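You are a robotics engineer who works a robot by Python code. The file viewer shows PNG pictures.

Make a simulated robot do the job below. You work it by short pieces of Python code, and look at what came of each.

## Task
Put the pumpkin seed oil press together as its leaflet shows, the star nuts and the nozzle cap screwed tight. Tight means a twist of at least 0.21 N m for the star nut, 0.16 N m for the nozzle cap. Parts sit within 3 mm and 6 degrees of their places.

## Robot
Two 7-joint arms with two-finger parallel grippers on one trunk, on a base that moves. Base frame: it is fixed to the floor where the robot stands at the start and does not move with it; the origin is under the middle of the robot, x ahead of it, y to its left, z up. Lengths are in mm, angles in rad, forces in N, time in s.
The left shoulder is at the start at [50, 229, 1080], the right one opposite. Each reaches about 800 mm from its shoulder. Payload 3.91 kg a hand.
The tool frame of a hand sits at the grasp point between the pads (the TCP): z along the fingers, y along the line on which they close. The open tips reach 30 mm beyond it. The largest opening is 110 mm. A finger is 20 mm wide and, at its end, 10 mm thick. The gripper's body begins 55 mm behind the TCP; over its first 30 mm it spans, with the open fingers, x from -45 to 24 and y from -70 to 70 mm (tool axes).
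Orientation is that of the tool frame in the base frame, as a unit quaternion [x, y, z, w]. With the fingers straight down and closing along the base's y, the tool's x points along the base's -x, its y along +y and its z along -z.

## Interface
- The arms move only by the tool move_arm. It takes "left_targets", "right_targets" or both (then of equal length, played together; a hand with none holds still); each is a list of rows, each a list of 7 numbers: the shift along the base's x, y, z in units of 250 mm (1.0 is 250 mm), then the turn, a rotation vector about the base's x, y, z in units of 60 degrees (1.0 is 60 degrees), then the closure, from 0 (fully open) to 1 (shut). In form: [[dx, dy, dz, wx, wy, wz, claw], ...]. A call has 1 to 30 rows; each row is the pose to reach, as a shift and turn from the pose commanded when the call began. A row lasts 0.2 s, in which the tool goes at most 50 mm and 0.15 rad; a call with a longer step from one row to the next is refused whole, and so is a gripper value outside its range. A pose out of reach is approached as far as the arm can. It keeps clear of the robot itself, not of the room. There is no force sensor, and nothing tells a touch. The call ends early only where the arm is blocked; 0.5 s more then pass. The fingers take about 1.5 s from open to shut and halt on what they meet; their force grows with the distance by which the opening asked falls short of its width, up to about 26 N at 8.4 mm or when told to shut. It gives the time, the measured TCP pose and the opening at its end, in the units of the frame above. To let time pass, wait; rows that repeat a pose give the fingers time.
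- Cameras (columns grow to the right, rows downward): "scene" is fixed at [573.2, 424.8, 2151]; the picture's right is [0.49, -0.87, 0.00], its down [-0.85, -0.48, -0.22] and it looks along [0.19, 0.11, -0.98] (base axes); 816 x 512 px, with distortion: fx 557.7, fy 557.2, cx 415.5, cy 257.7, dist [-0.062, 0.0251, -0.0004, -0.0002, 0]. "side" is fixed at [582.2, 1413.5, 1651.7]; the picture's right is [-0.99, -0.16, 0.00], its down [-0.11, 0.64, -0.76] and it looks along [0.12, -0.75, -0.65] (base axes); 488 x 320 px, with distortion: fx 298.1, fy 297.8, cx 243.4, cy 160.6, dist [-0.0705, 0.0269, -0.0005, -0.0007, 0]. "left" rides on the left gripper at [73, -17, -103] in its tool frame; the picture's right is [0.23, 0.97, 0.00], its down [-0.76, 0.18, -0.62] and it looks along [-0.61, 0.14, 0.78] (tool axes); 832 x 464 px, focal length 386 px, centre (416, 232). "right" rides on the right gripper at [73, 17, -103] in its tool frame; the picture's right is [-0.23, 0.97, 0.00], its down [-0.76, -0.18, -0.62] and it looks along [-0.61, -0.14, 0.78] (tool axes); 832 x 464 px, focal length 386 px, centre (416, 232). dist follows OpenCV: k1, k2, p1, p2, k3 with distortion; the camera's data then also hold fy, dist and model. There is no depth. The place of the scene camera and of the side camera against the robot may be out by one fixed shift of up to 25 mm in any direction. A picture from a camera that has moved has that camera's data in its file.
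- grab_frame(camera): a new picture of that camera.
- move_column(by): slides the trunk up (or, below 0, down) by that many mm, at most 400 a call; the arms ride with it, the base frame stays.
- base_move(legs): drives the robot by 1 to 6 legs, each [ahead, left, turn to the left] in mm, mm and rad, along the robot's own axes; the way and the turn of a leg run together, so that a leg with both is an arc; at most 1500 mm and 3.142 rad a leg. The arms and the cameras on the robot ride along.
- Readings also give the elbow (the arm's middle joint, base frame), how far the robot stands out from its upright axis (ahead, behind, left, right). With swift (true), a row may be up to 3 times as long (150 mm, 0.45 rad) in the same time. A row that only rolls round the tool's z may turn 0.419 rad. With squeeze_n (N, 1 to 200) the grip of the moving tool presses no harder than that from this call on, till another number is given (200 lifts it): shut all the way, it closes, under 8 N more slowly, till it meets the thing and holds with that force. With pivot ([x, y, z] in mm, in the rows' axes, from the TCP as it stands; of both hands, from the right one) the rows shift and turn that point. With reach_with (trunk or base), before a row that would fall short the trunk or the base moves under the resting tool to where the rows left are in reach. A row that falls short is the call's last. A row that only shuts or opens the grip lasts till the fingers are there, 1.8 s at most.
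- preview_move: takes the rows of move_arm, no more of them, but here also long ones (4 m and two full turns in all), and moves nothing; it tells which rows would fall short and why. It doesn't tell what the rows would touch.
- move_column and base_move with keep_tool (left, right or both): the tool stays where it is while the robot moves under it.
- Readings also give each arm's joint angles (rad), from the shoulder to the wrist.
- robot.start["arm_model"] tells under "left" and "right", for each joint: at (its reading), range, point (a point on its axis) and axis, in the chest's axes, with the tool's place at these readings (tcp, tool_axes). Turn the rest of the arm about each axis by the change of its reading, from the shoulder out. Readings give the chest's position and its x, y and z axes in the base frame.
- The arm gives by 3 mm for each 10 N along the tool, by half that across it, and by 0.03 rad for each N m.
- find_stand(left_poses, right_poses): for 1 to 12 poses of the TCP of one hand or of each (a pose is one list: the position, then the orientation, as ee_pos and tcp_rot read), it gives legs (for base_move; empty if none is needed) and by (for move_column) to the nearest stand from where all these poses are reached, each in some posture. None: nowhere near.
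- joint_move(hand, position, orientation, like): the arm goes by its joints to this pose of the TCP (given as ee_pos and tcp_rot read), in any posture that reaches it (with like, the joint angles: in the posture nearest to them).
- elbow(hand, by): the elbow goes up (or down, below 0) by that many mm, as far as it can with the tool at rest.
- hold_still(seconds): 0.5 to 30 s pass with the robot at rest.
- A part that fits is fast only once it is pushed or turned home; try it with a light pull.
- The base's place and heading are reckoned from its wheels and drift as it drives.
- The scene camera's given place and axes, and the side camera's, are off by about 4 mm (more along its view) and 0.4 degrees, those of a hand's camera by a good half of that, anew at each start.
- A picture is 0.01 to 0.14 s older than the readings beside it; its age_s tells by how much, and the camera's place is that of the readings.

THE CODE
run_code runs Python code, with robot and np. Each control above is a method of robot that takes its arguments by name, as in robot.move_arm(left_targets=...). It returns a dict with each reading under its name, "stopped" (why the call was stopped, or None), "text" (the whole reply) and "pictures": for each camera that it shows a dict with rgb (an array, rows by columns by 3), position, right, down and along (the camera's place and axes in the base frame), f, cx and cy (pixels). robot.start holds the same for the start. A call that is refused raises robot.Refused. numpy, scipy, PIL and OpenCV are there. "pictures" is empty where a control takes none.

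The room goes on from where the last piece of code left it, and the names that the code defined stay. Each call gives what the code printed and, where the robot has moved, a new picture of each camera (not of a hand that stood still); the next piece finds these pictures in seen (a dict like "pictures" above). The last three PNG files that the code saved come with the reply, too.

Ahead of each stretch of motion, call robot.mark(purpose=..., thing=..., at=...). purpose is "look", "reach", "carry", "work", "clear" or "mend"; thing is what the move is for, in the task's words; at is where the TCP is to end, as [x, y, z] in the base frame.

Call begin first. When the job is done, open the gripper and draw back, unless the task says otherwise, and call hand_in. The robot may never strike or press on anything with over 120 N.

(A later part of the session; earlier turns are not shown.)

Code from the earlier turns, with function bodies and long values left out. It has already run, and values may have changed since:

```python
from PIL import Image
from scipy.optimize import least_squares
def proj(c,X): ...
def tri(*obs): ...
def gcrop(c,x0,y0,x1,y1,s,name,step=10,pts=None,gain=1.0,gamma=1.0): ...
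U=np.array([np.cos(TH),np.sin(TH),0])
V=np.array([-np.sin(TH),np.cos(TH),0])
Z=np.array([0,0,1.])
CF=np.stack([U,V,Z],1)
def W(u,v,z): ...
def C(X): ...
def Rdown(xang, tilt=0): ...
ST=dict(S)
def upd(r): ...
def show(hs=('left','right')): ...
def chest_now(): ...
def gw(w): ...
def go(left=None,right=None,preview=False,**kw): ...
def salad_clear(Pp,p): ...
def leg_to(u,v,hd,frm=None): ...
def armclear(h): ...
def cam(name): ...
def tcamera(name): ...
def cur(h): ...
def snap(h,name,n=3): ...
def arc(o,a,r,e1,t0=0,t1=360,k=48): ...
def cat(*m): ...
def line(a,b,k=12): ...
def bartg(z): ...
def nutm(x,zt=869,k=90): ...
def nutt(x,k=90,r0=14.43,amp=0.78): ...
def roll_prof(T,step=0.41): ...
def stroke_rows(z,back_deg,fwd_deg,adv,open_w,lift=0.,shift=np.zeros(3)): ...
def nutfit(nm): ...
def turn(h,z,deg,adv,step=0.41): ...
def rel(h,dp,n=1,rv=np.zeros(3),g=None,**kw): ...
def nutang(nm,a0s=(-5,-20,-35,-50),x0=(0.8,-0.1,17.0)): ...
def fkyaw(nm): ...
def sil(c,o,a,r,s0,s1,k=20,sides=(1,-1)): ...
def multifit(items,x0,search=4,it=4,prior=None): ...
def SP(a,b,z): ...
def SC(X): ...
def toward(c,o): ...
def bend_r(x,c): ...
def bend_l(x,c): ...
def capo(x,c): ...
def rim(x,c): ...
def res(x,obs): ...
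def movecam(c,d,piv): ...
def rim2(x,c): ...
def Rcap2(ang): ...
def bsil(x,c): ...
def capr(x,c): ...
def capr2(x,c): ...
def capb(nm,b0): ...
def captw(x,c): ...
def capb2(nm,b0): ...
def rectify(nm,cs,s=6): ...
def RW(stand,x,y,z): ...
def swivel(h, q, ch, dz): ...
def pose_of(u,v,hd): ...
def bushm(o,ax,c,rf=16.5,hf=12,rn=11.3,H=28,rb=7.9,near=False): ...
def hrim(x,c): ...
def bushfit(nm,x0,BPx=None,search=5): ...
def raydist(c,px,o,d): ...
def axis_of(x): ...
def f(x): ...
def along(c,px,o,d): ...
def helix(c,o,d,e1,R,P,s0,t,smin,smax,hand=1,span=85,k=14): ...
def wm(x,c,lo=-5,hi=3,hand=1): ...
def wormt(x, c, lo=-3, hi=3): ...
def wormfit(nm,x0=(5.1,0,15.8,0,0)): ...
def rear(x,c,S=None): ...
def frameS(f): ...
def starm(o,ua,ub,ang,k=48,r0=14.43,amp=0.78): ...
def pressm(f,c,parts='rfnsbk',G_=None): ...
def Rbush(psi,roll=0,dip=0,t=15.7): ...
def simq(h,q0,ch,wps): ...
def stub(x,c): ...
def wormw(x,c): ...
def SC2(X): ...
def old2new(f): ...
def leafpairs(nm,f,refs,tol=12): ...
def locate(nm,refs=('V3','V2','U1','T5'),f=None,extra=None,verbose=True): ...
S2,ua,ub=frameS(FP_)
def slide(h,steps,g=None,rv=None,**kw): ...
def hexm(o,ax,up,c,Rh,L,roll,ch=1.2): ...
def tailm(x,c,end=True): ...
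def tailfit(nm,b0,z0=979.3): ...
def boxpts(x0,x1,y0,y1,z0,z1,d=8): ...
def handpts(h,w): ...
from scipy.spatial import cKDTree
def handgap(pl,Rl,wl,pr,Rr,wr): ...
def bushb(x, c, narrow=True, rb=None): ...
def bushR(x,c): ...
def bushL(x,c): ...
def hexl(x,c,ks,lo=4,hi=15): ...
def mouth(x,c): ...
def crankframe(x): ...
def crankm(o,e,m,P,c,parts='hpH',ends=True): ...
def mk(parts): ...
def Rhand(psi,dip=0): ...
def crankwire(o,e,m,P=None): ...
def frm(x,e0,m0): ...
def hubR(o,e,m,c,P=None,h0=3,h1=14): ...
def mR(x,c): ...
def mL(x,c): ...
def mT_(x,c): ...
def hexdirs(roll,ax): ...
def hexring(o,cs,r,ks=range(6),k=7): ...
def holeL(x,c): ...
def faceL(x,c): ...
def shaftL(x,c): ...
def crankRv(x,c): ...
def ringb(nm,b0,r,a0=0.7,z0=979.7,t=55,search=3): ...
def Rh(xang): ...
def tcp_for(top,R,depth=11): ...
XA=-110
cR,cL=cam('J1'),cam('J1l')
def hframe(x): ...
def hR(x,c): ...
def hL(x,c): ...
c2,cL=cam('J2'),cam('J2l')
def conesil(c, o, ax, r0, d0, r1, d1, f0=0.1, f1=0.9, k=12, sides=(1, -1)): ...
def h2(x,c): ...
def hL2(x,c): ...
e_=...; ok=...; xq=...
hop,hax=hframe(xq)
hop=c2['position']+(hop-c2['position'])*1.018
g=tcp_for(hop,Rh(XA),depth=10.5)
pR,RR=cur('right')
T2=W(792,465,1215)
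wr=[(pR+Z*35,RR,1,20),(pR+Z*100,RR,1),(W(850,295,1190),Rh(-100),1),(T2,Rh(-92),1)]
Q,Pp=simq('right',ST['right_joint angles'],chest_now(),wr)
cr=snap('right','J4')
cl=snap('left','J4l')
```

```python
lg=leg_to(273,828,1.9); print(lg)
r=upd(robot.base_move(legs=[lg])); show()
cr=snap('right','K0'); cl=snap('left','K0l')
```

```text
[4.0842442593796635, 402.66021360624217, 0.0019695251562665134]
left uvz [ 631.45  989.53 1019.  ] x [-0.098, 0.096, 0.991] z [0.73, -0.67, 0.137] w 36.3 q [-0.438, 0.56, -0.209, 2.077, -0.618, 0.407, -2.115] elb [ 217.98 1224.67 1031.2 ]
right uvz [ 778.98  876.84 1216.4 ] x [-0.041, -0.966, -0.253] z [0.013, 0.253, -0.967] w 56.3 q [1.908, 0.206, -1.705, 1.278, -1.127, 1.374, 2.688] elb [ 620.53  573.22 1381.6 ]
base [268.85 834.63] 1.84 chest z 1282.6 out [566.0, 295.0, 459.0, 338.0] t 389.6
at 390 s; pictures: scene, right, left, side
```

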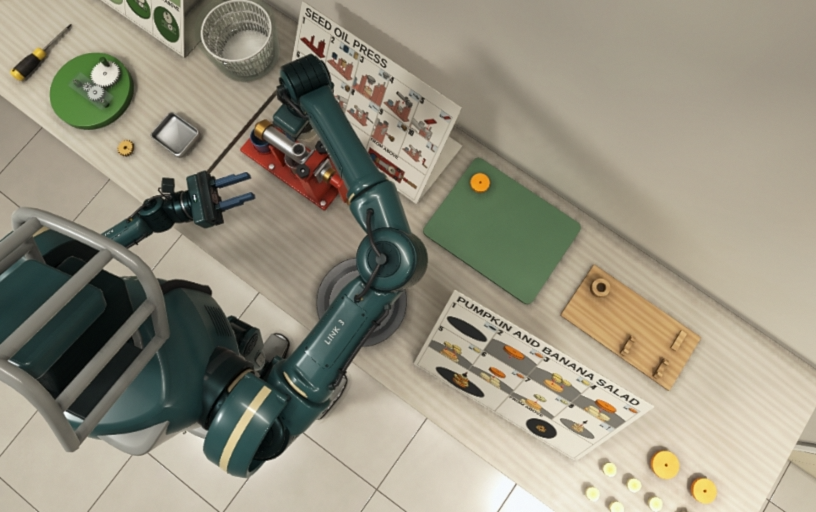

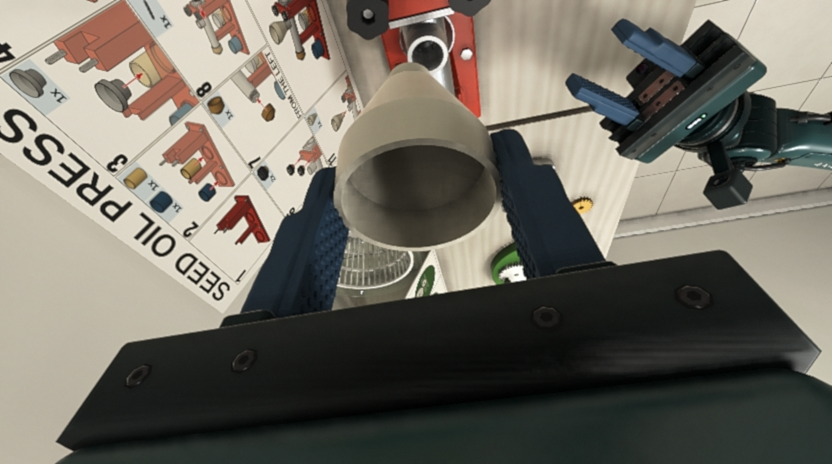

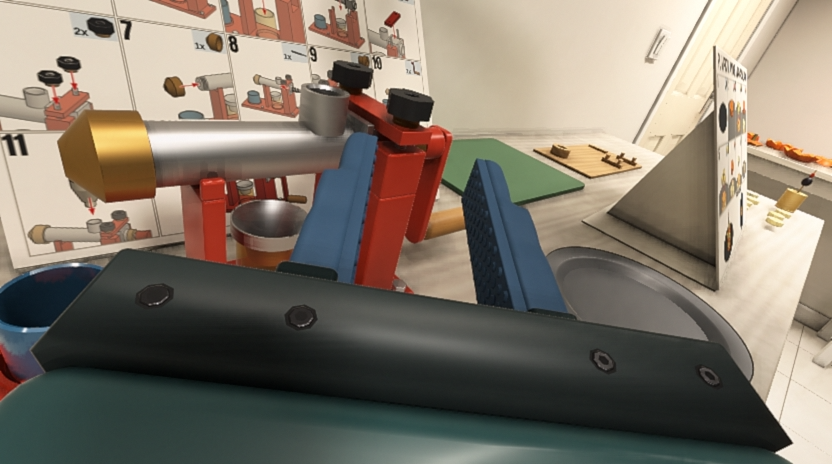

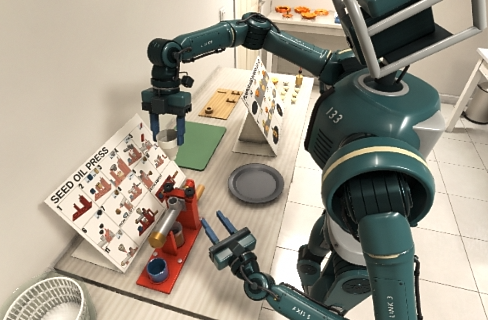

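```python
cR,cL=cam('K0'),cam('K0l')
X,er=tri((cR,429,53),(cL,325,89.5)); print('neck',C(X),er,'old',C(S2(0.45,40.3,1017.5)))
def neckR(x,c): o=W(*x[:3]); return cat(arc(o,Z,15,-V,-100,100,30),arc(o,Z,11.8,-V,-120,120,30))
def neckL(x,c): o=W(*x[:3]); t_=toward(c,o); return cat(arc(o,Z,15,t_,60,300,30),arc(o,Z,11.8,t_,-175,175,30),sil(c,o,-Z,15,3,15,8))
xn,e_,ok=multifit([(cR,neckR),(cL,neckL)],C(X),search=3,it=5); print(np.round(xn,2),e_,ok)
# hopper in tool frame
ct=tcamera('K0')
def hT(x):
    t=np.radians(x[3]); ax=np.array([-np.sin(t),np.radians(x[4]),-np.cos(t)]); return x[:3],ax/np.linalg.norm(ax)
HR=28.8
def hopT(x,c):
    o,ax=hT(x); t_=toward(c,o)
    return cat(arc(o,ax,HR,t_,-75,75,30),arc(o,ax,HR,t_,140,220,16),arc(o,ax,HR-x[5],t_,-175,175,60),arc(o-ax*x[6],ax,HR,t_,-65,65,30),conesil(c,o,ax,HR,x[6],x[7],x[8]),arc(o-ax*x[8],ax,x[7],t_,-50,50,16),arc(o-ax*x[9],ax,x[7],t_,-60,60,20))
xp,e_,ok=multifit([(ct,hopT)],[-2.7,0,8.8,15,0,2.7,19.8,11.6,64,82],search=4,it=6); print(np.round(xp,2),e_,ok)
gcrop(ct,320,20,520,270,4.5,'a.png',pts=np.vstack([proj(ct,hopT(xp,ct)[0]),proj(cR,neckR(xn,cR)[0])]))
gcrop(cL,290,55,390,145,10,'b.png',step=5,pts=proj(cL,neckL(xn,cL)[0]))
```

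```text
neck [ 774.63  932.5  1017.72] [np.float64(1.4788829581060055), np.float64(1.4788829581056406)] old [ 774.14  940.74 1017.7 ]
[ 775.66  932.8  1018.09] 0.25 [0.98, 0.95]
[-1.94  0.06  8.16 17.6  -0.55  2.63 21.95 14.85 57.81 65.72] 0.25 [0.77]
at 390 s; pictures: a.png, b.png
```

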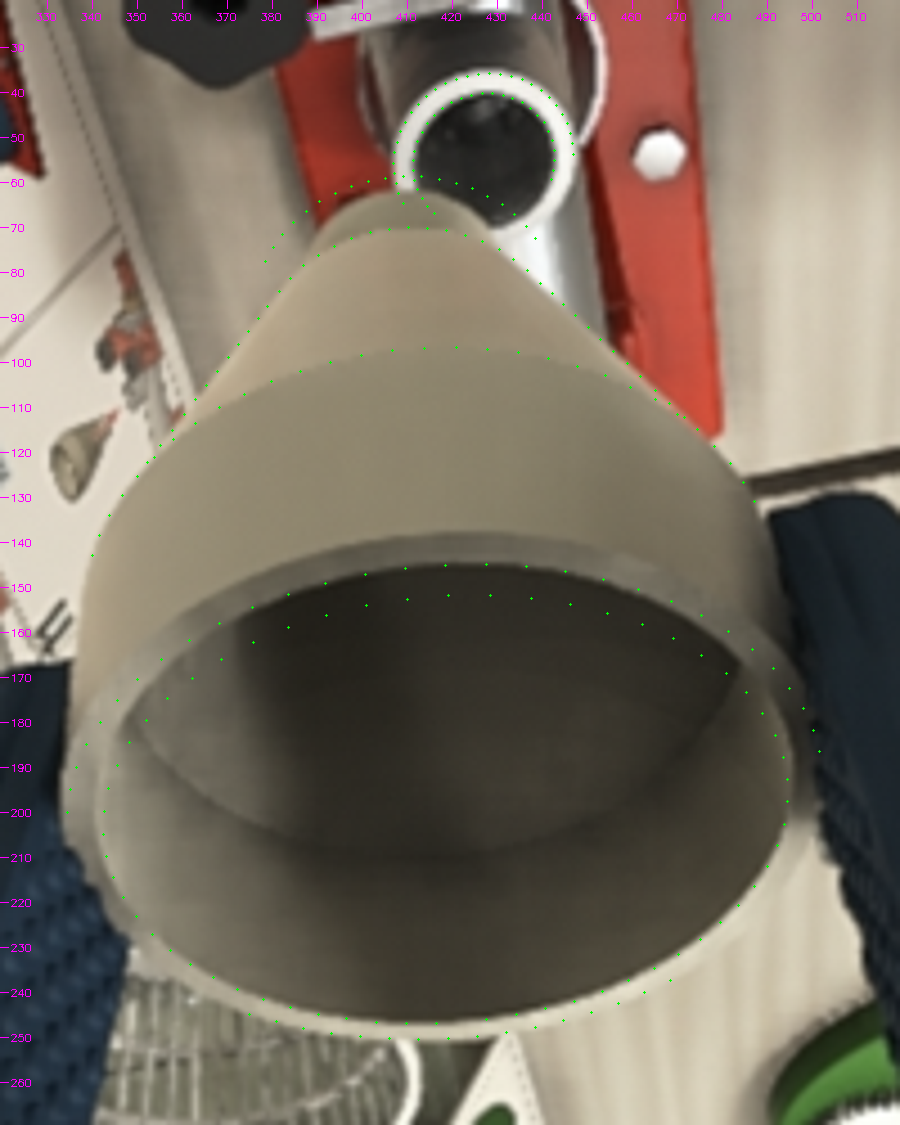

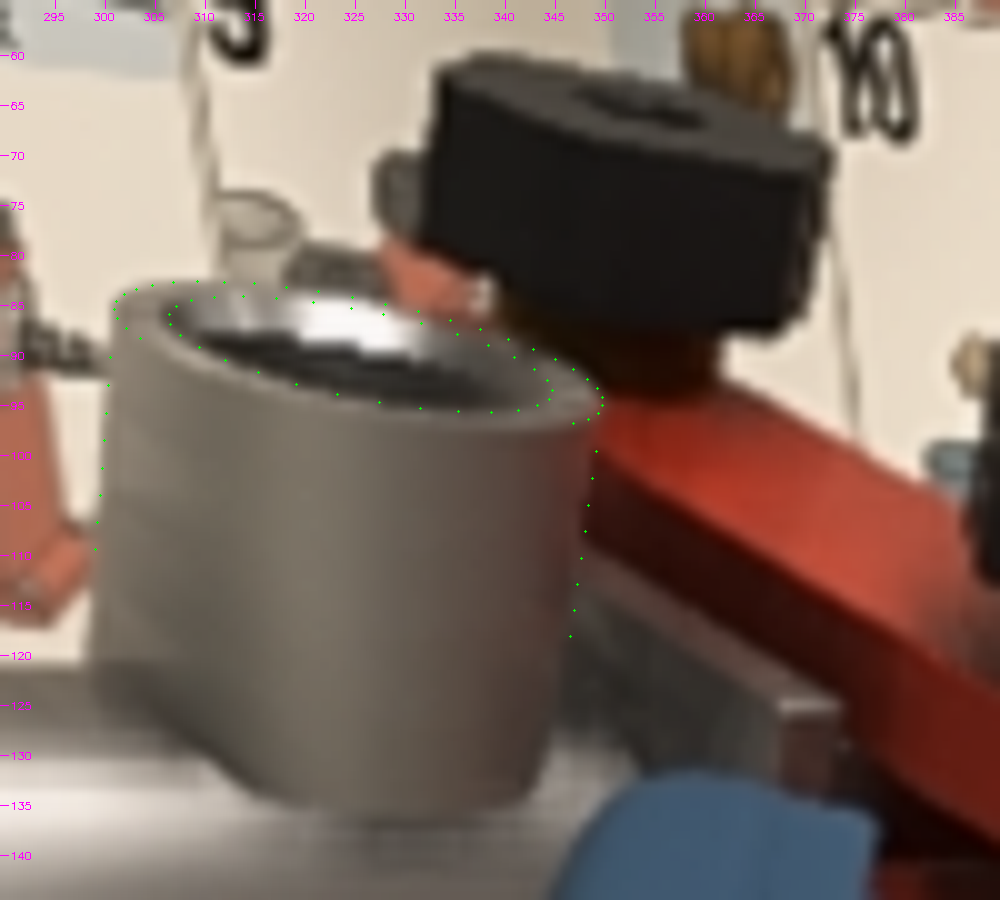

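```python
ct4=tcamera('J4')
pts_o=[(424,137.5),(333.5,195),(501.5,188),(415,249.5)]
def circd(c,o,ax,r,P):
    uv=proj(c,arc(o,ax,r,[1,0,0.3],0,360,720)[0]); return cKDTree(uv).query(np.array(P,float))[0]
def f0(x):
    o,ax=hT(x); return np.r_[circd(ct4,o,ax,HR,pts_o),circd(ct4,o,ax,HR-2.7,[(424,144.5),(341,196),(495,190),(415,246)]),circd(ct4,o-ax*x[5],ax,HR,[(420,96.5),(365,111),(464,108)]),x[4]*0.5]
x0=least_squares(f0,[0,0,9,15,0,20],diff_step=None,x_scale=1,jac='3-point').x; print(np.round(x0,2))
for d_c,d_s in ((62,72),(64,78),(66,80)):
    xp,e_,ok=multifit([(ct4,hopT)],np.r_[x0[:5],2.7,x0[5],11.3,d_c,d_s],search=2.5,it=6); print(np.round(xp,2),e_,ok)
gcrop(ct4,320,40,520,270,4.5,'a.png',pts=proj(ct4,hopT(xp,ct4)[0]))
```

```text
[-0.23  0.06  8.07 15.26 -1.46 19.48]
[-0.13  0.34  7.3  15.45 -0.22  2.5  19.42 14.16 59.11 64.89] 0.24 [0.94]
[-0.12  0.34  7.31 15.49 -0.17  2.5  19.38 14.36 58.69 75.03] 0.22 [0.9]
[-0.09  0.34  7.27 15.46 -0.18  2.51 19.37 14.54 58.33 73.59] 0.2 [0.9]
at 390 s; pictures: a.png
```

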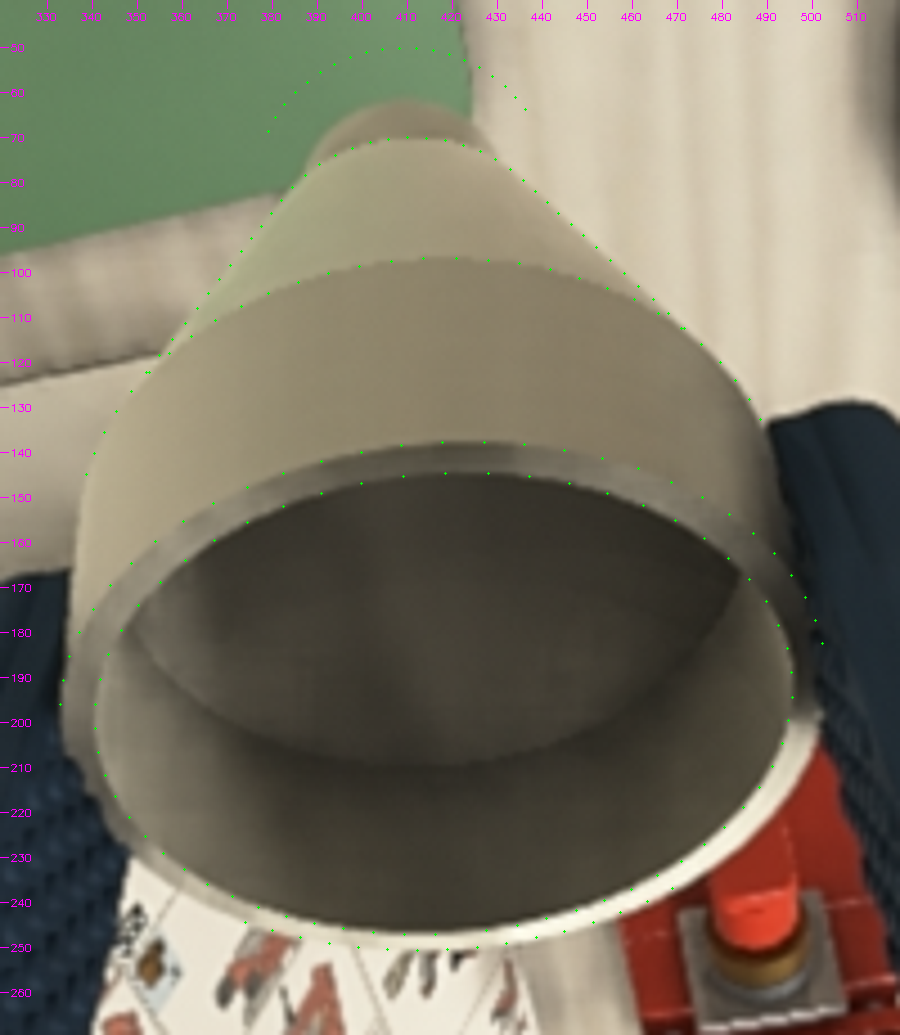

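```python
oHt,axHt=hT(xp); RI=Rdown(-92.5,15.4); neck=W(*xn)
pre=neck+Z*97-RI@oHt
print(C(pre),handgap(*cur('left'),36,pre-Z*35,RI,56))
Q,Pp=simq('right',ST['right_joint angles'],chest_now(),[(pre,RI,1),(pre-Z*40,RI,1)]); print(Q[-1].round(2),Q[:,6].max())
r=go(right=[(pre+Z*25,RI,1,40),(pre,RI,1,20)]); show(('right',))
cr=snap('right','K1'); cl=snap('left','K1l')
gcrop(cl,280,0,400,145,7,'a.png',step=5); gcrop(cr,340,10,490,140,7,'b.png')
```

```text
[ 775.91  930.76 1122.08] [[83.0, 127.3], [164.8, 180.4]]
[ 1.7   0.06 -1.82  1.22 -1.26  1.14  2.74  0.02] 2.7384929710625214
right uvz [ 775.18  930.56 1122.3 ] x [-0.042, -0.963, -0.264] z [0.013, 0.264, -0.964] w 56.3 q [1.759, 0.063, -1.784, 1.218, -1.22, 1.203, 2.738] elb [ 630.69  616.78 1336.1 ]
base [268.89 834.33] 1.84 chest z 1282.9 out [563.0, 295.0, 459.0, 295.0] t 391.6
at 392 s; pictures: scene, right, side, a.png, b.png
```

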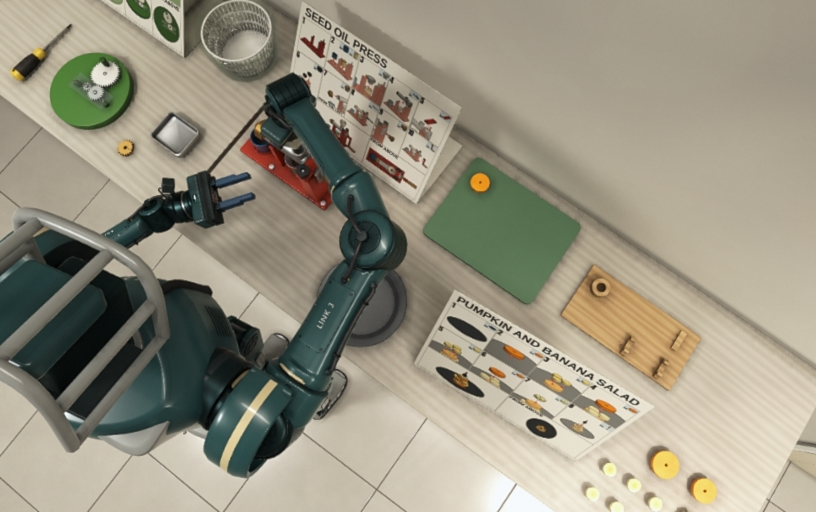

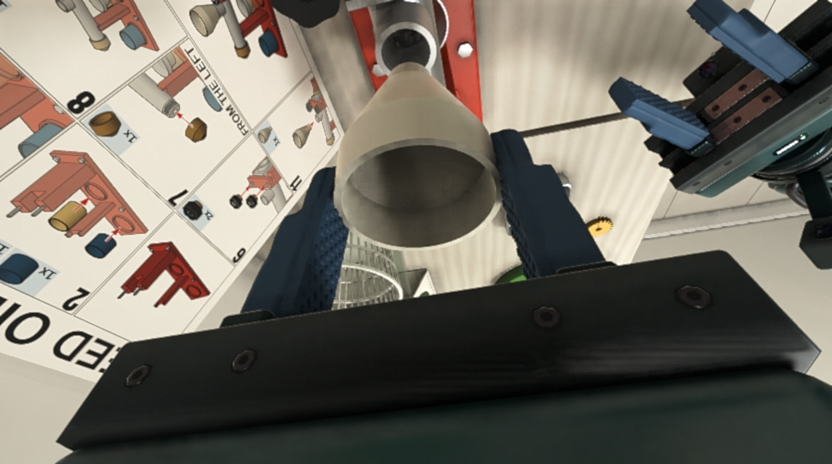

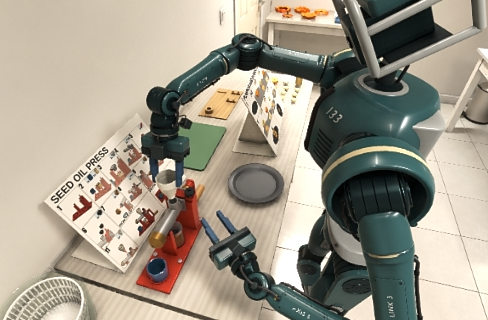

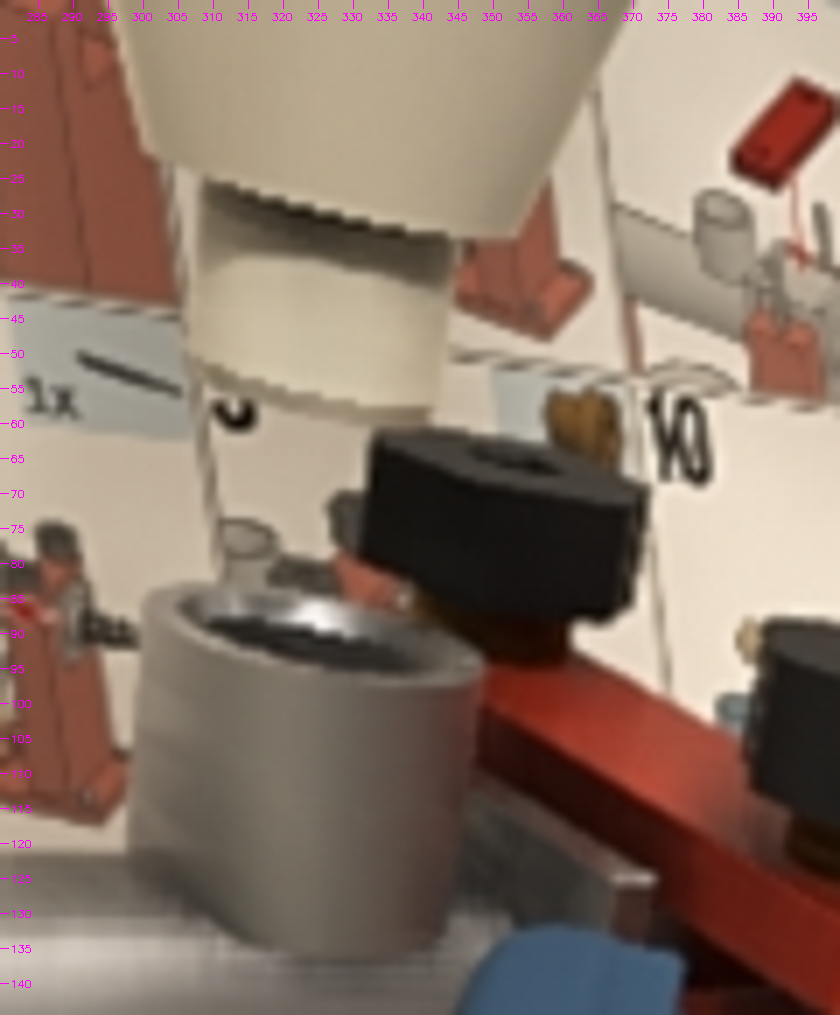

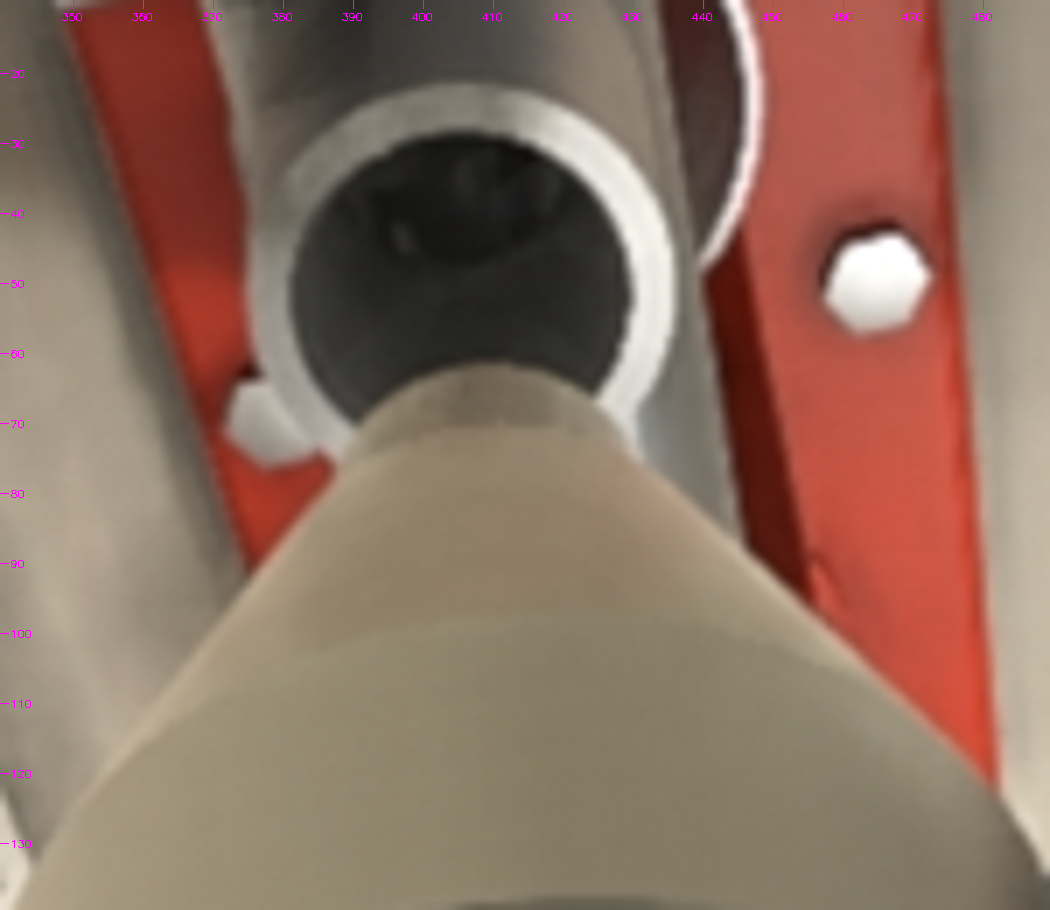

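```python
cR,cL=cam('K1'),cam('K1l'); pR,RR=cur('right')
# x: neck(3), dL(3) left cam shift, rim(3), tilt(2), r_sh, d_sh, r_sp, d_sp
def parts(x):
    ax=Z+U*x[9]+V*x[10]; return W(*x[:3]),W(*x[6:9]),ax/np.linalg.norm(ax)
def jR(x,c):
    n,o,ax=parts(x); t_=toward(c,o)
    return cat(arc(n,Z,15,-V,-110,110,40),arc(n,Z,11.8,-V,-125,125,40),arc(o,ax,HR,t_,-75,75,20),arc(o,ax,HR-2.5,t_,-175,175,40),arc(o-ax*19.4,ax,HR,t_,-65,65,20),conesil(c,o,ax,HR,19.4,x[11],x[12],k=8),arc(o-ax*x[12],ax,x[11],t_,-35,35,12),arc(o-ax*(x[14]-1),ax,x[13],t_,-60,60,24))
def jL(x,c):
    n,o,ax=parts(x); d=W(*x[3:6]); n=n+d; o=o+d; t_=toward(c,n)
    return cat(arc(n,Z,15,t_,60,300,20),arc(n,Z,11.8,t_,-175,175,20),sil(c,n,-Z,15,3,15,12),sil(c,o,-ax,x[13],x[12]+3,x[14]-2.5,12),conesil(c,o,ax,HR,19.4,x[11],x[12],0.72,0.95,10),arc(o-ax*x[12],ax,x[11],t_,-70,70,16),arc(o-ax*x[14],ax,x[13]-1,t_,-70,10,12))
rim0=C(pR+RR@oHt); x0=np.r_[xn,0,0,0,rim0,0,0,14.8,59,10.3,75]
x0[:3]=multifit([(cR,neckR),(cL,neckL)],xn,search=4,it=5)[0]; print(x0[:3])
Xs,er=tri((cR,410,78),(cL,324,56)); print('tip guess',C(Xs),rim0)
xj,e_,ok=multifit([(cR,jR),(cL,jL)],x0,search=4,it=7,prior=lambda x:np.r_[x[3:6]*1.0]); print(np.round(xj,2),np.degrees(xj[9:11]).round(2),e_,ok)
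n_,o_,ax_=parts(xj); tip=o_-ax_*xj[14]; print('tip-neck',C(tip-n_),'shoulder-neck',C(o_-ax_*xj[12]-n_))
gcrop(cL,280,0,400,145,7,'a.png',step=5,pts=proj(cL,jL(xj,cL)[0])); gcrop(cR,340,10,490,160,7,'b.png',pts=proj(cR,jR(xj,cR)[0]))
```

```text
[ 776.27  932.46 1017.51]
tip guess [ 775.92  935.32 1036.81] [ 775.69  932.76 1115.47]
[ 775.73  930.64 1021.13   -0.04    2.94   -3.22  775.7   932.95 1115.26    0.     -0.     15.06   57.69   10.43   73.19] [ 0.06 -0.01] 0.22 [0.97, 0.85]
tip-neck [-0.11  2.31 20.94] shoulder-neck [-0.09  2.31 36.44]
at 392 s; pictures: a.png, b.png
```

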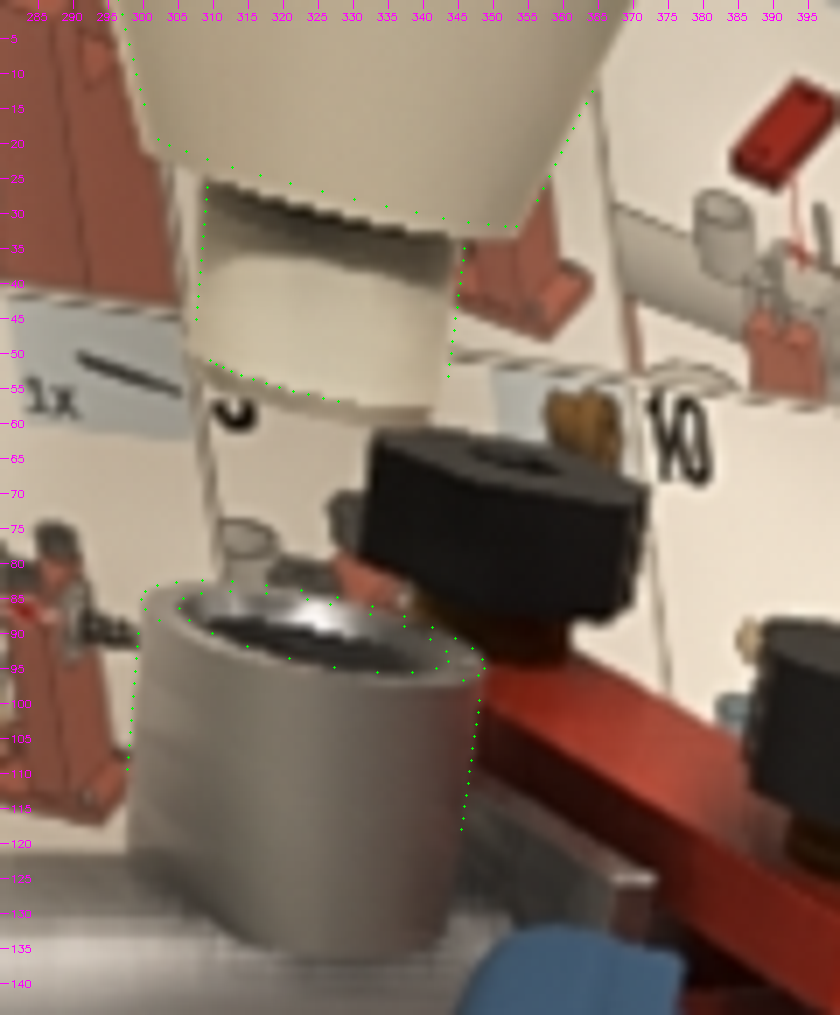

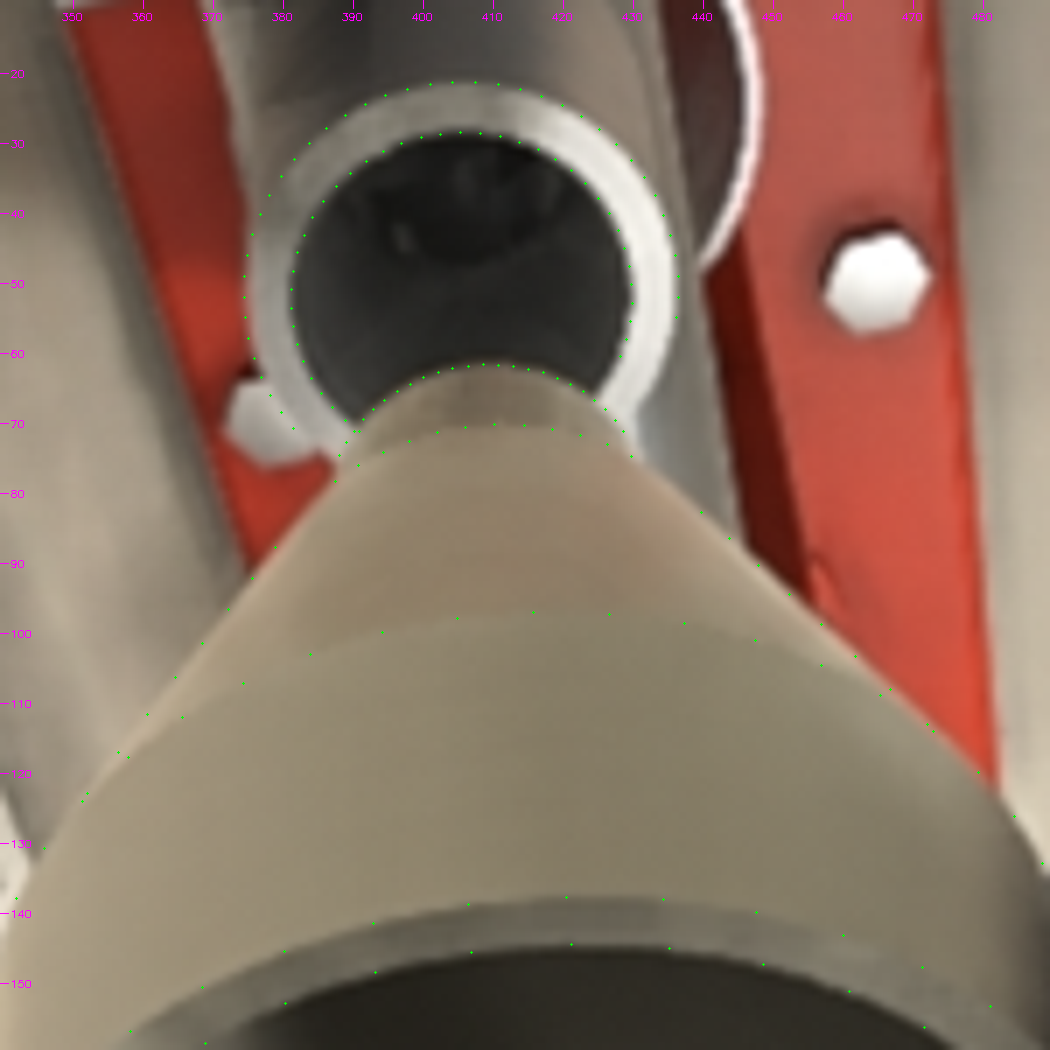

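```python
dl=toward(cL,n_); dl=dl-Z*dl[2]; dl/=np.linalg.norm(dl); sl=np.cross(Z,dl)
n0=W(776.2,932.5,1017.7)
def nL(x,c): o=n0+sl*x[0]+Z*x[1]; t_=toward(c,o); return cat(arc(o,Z,x[2],t_,60,300,20),arc(o,Z,x[2]-3.2,t_,-175,175,20),sil(c,o,-Z,x[2],3,17,16))
a1,e1,ok1=multifit([(cL,nL)],[0,0,15],search=3,it=5)
def sL(x,c):
    o=n0+sl*x[0]+Z*x[1]; t_=toward(c,o)
    return cat(sil(c,o,-Z,x[2],2,12.5,14),conesil(c,o+Z*38.3,Z,x[3]+13.8,0,x[3],38.3,0.72,0.95,10),arc(o,Z,x[3],t_,-75,75,20),arc(o-Z*x[4],Z,x[2]-1,t_,-60,30,14))
a2,e2,ok2=multifit([(cL,sL)],[-2.5,36,10.4,15,16.5],search=2.5,it=5)
print('neck',a1.round(2),e1,ok1,'hopper',a2.round(2),e2,ok2,'sl',CF.T@sl)
dr=toward(cR,n0); dr=dr-Z*dr[2]; dr/=np.linalg.norm(dr); sr=np.cross(Z,dr)
def nR(x,c): o=n0+sr*x[0]+dr*x[1]; return cat(arc(o,Z,x[2],-V,-110,110,40),arc(o,Z,x[3],-V,-125,125,40))
b1,e1,ok1=multifit([(cR,nR)],[0,0,15,11.8],search=3,it=5)
def sR(x,c):
    o=n0+sr*x[0]+dr*x[1]+Z*(a2[1]-a1[1]); t_=toward(c,o)
    return cat(conesil(c,o+Z*38.3,Z,x[3]+13.8,0,x[3],38.3,0.3,0.95,10),arc(o,Z,x[3],t_,-35,35,12),arc(o-Z*x[4],Z,x[2],t_,-60,60,24))
b2,e2,ok2=multifit([(cR,sR)],[0,-2,10.4,15,15.5],search=3,it=5)
print('neck',b1.round(2),e1,ok1,'hopper',b2.round(2),e2,ok2,'sr',CF.T@sr)
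d=np.linalg.solve(np.array([(CF.T@sl)[:2],(CF.T@sr)[:2]]),[a1[0]-a2[0],b1[0]-b2[0]]); print('correction u,v',d,'drop',a2[1]-a1[1])
gcrop(cL,280,0,400,145,7,'a.png',step=5,pts=proj(cL,np.vstack([nL(a1,cL)[0],sL(a2,cL)[0]])))
```

```text
neck [-0.51 -0.09 15.05] 0.23 [0.97] hopper [-3.09 35.15 10.64 15.2  14.24] 0.24 [0.98] sl [-0.57 -0.82  0.  ]
neck [-0.04  0.13 15.1  12.  ] 0.02 [1.0] hopper [-0.72 -3.84 10.4  15.76 16.21] 0.03 [0.95] sr [ 0.98 -0.21  0.  ]
correction u,v [ 0.01 -3.15] drop 35.24288542719567
at 392 s; pictures: a.png
```

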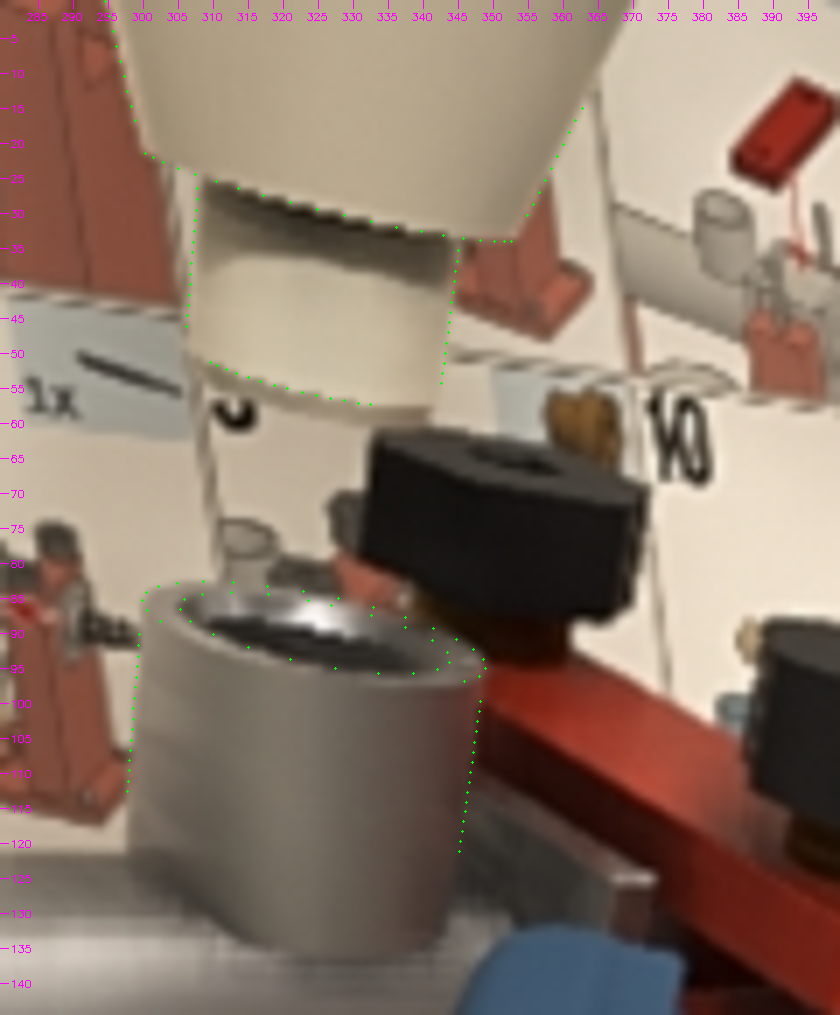

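```python
robot.mark(purpose='work',thing='hopper',at=[float(x) for x in pR-V*3.1-Z*35.5])
r=slide('right',[(0.14,-2,-4),(0.14,-3.1,-9),(0.14,-3.1,-14),(0.14,-3.1,-18),(0.14,-3.1,-21.5),(0.14,-3.1,-25)])
cr=snap('right','K2'); cl=snap('left','K2l'); print(C(cur('right')[0]-pR),ST['right_width'])
gcrop(cl,280,0,400,145,7,'a.png',step=5); gcrop(cr,340,10,490,160,6,'b.png')
```

```text
[  0.34  -3.42 -25.57] 56.3
at 393 s; pictures: scene, right, side, a.png, b.png
```

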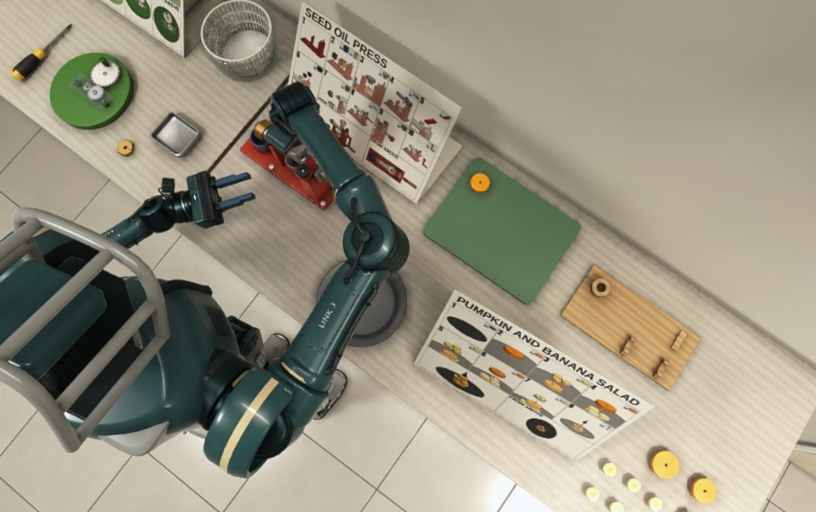

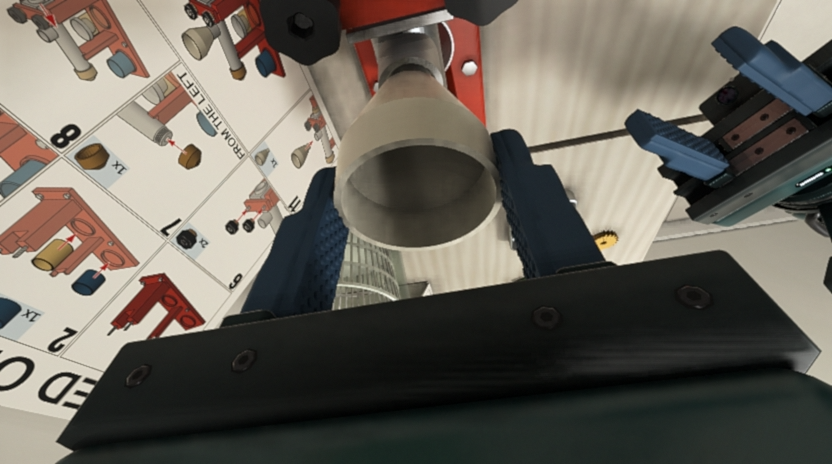

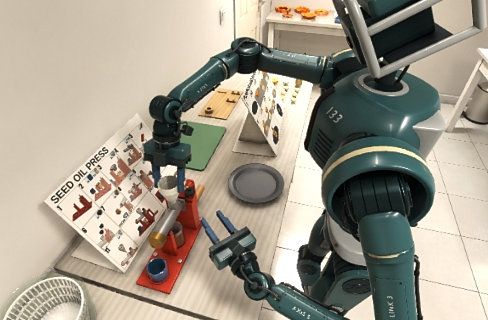

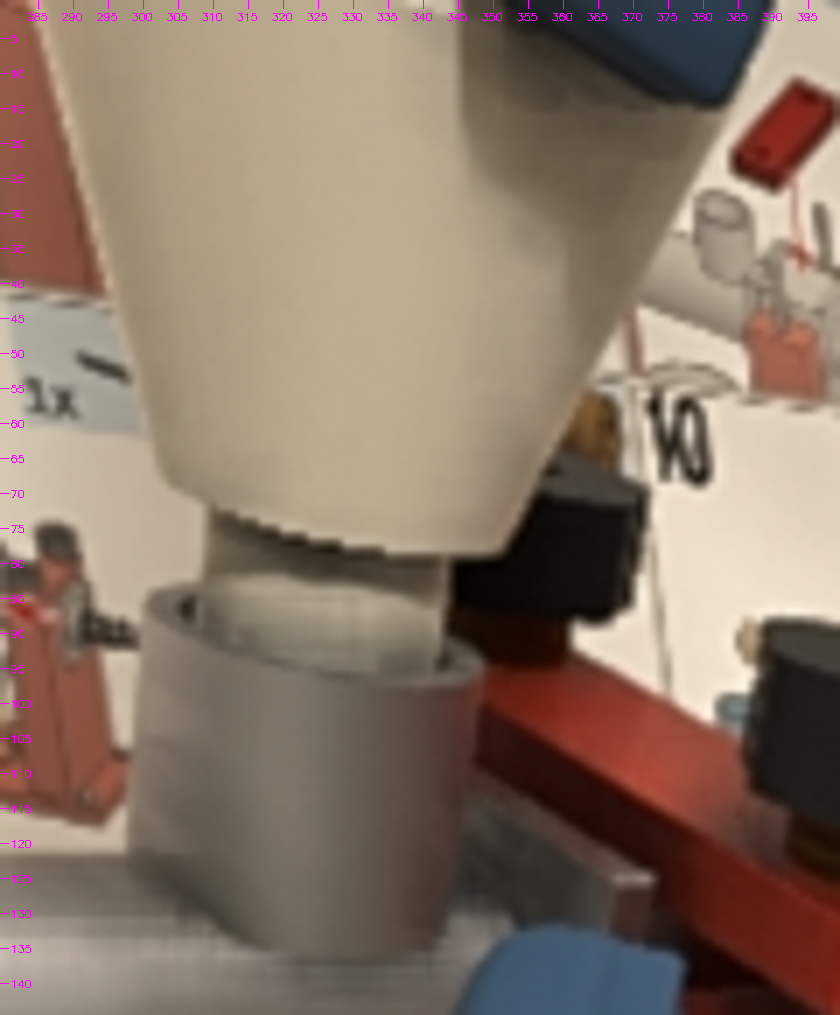

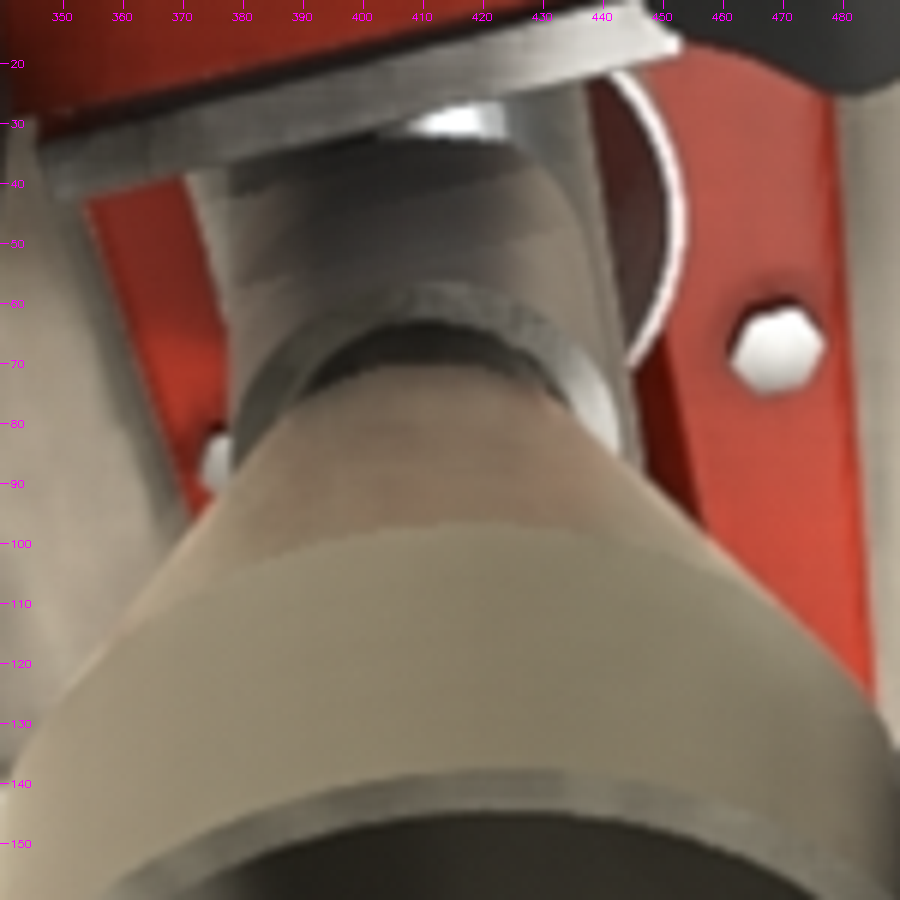

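```python
r=slide('right',[(0,0,-3.5),(0,0,-7),(0,0,-9.5),(0,0,-11.2),(0,0,-12.7)])
cr=snap('right','K3'); cl=snap('left','K3l'); print(C(cur('right')[0]-pR),ST['right_width'])
gcrop(cl,270,0,410,145,7,'a.png',step=5); gcrop(cr,320,10,520,270,4,'b.png')
```

```text
[  0.75  -3.32 -34.88] 56.3
at 394 s; pictures: scene, right, side, a.png, b.png
```

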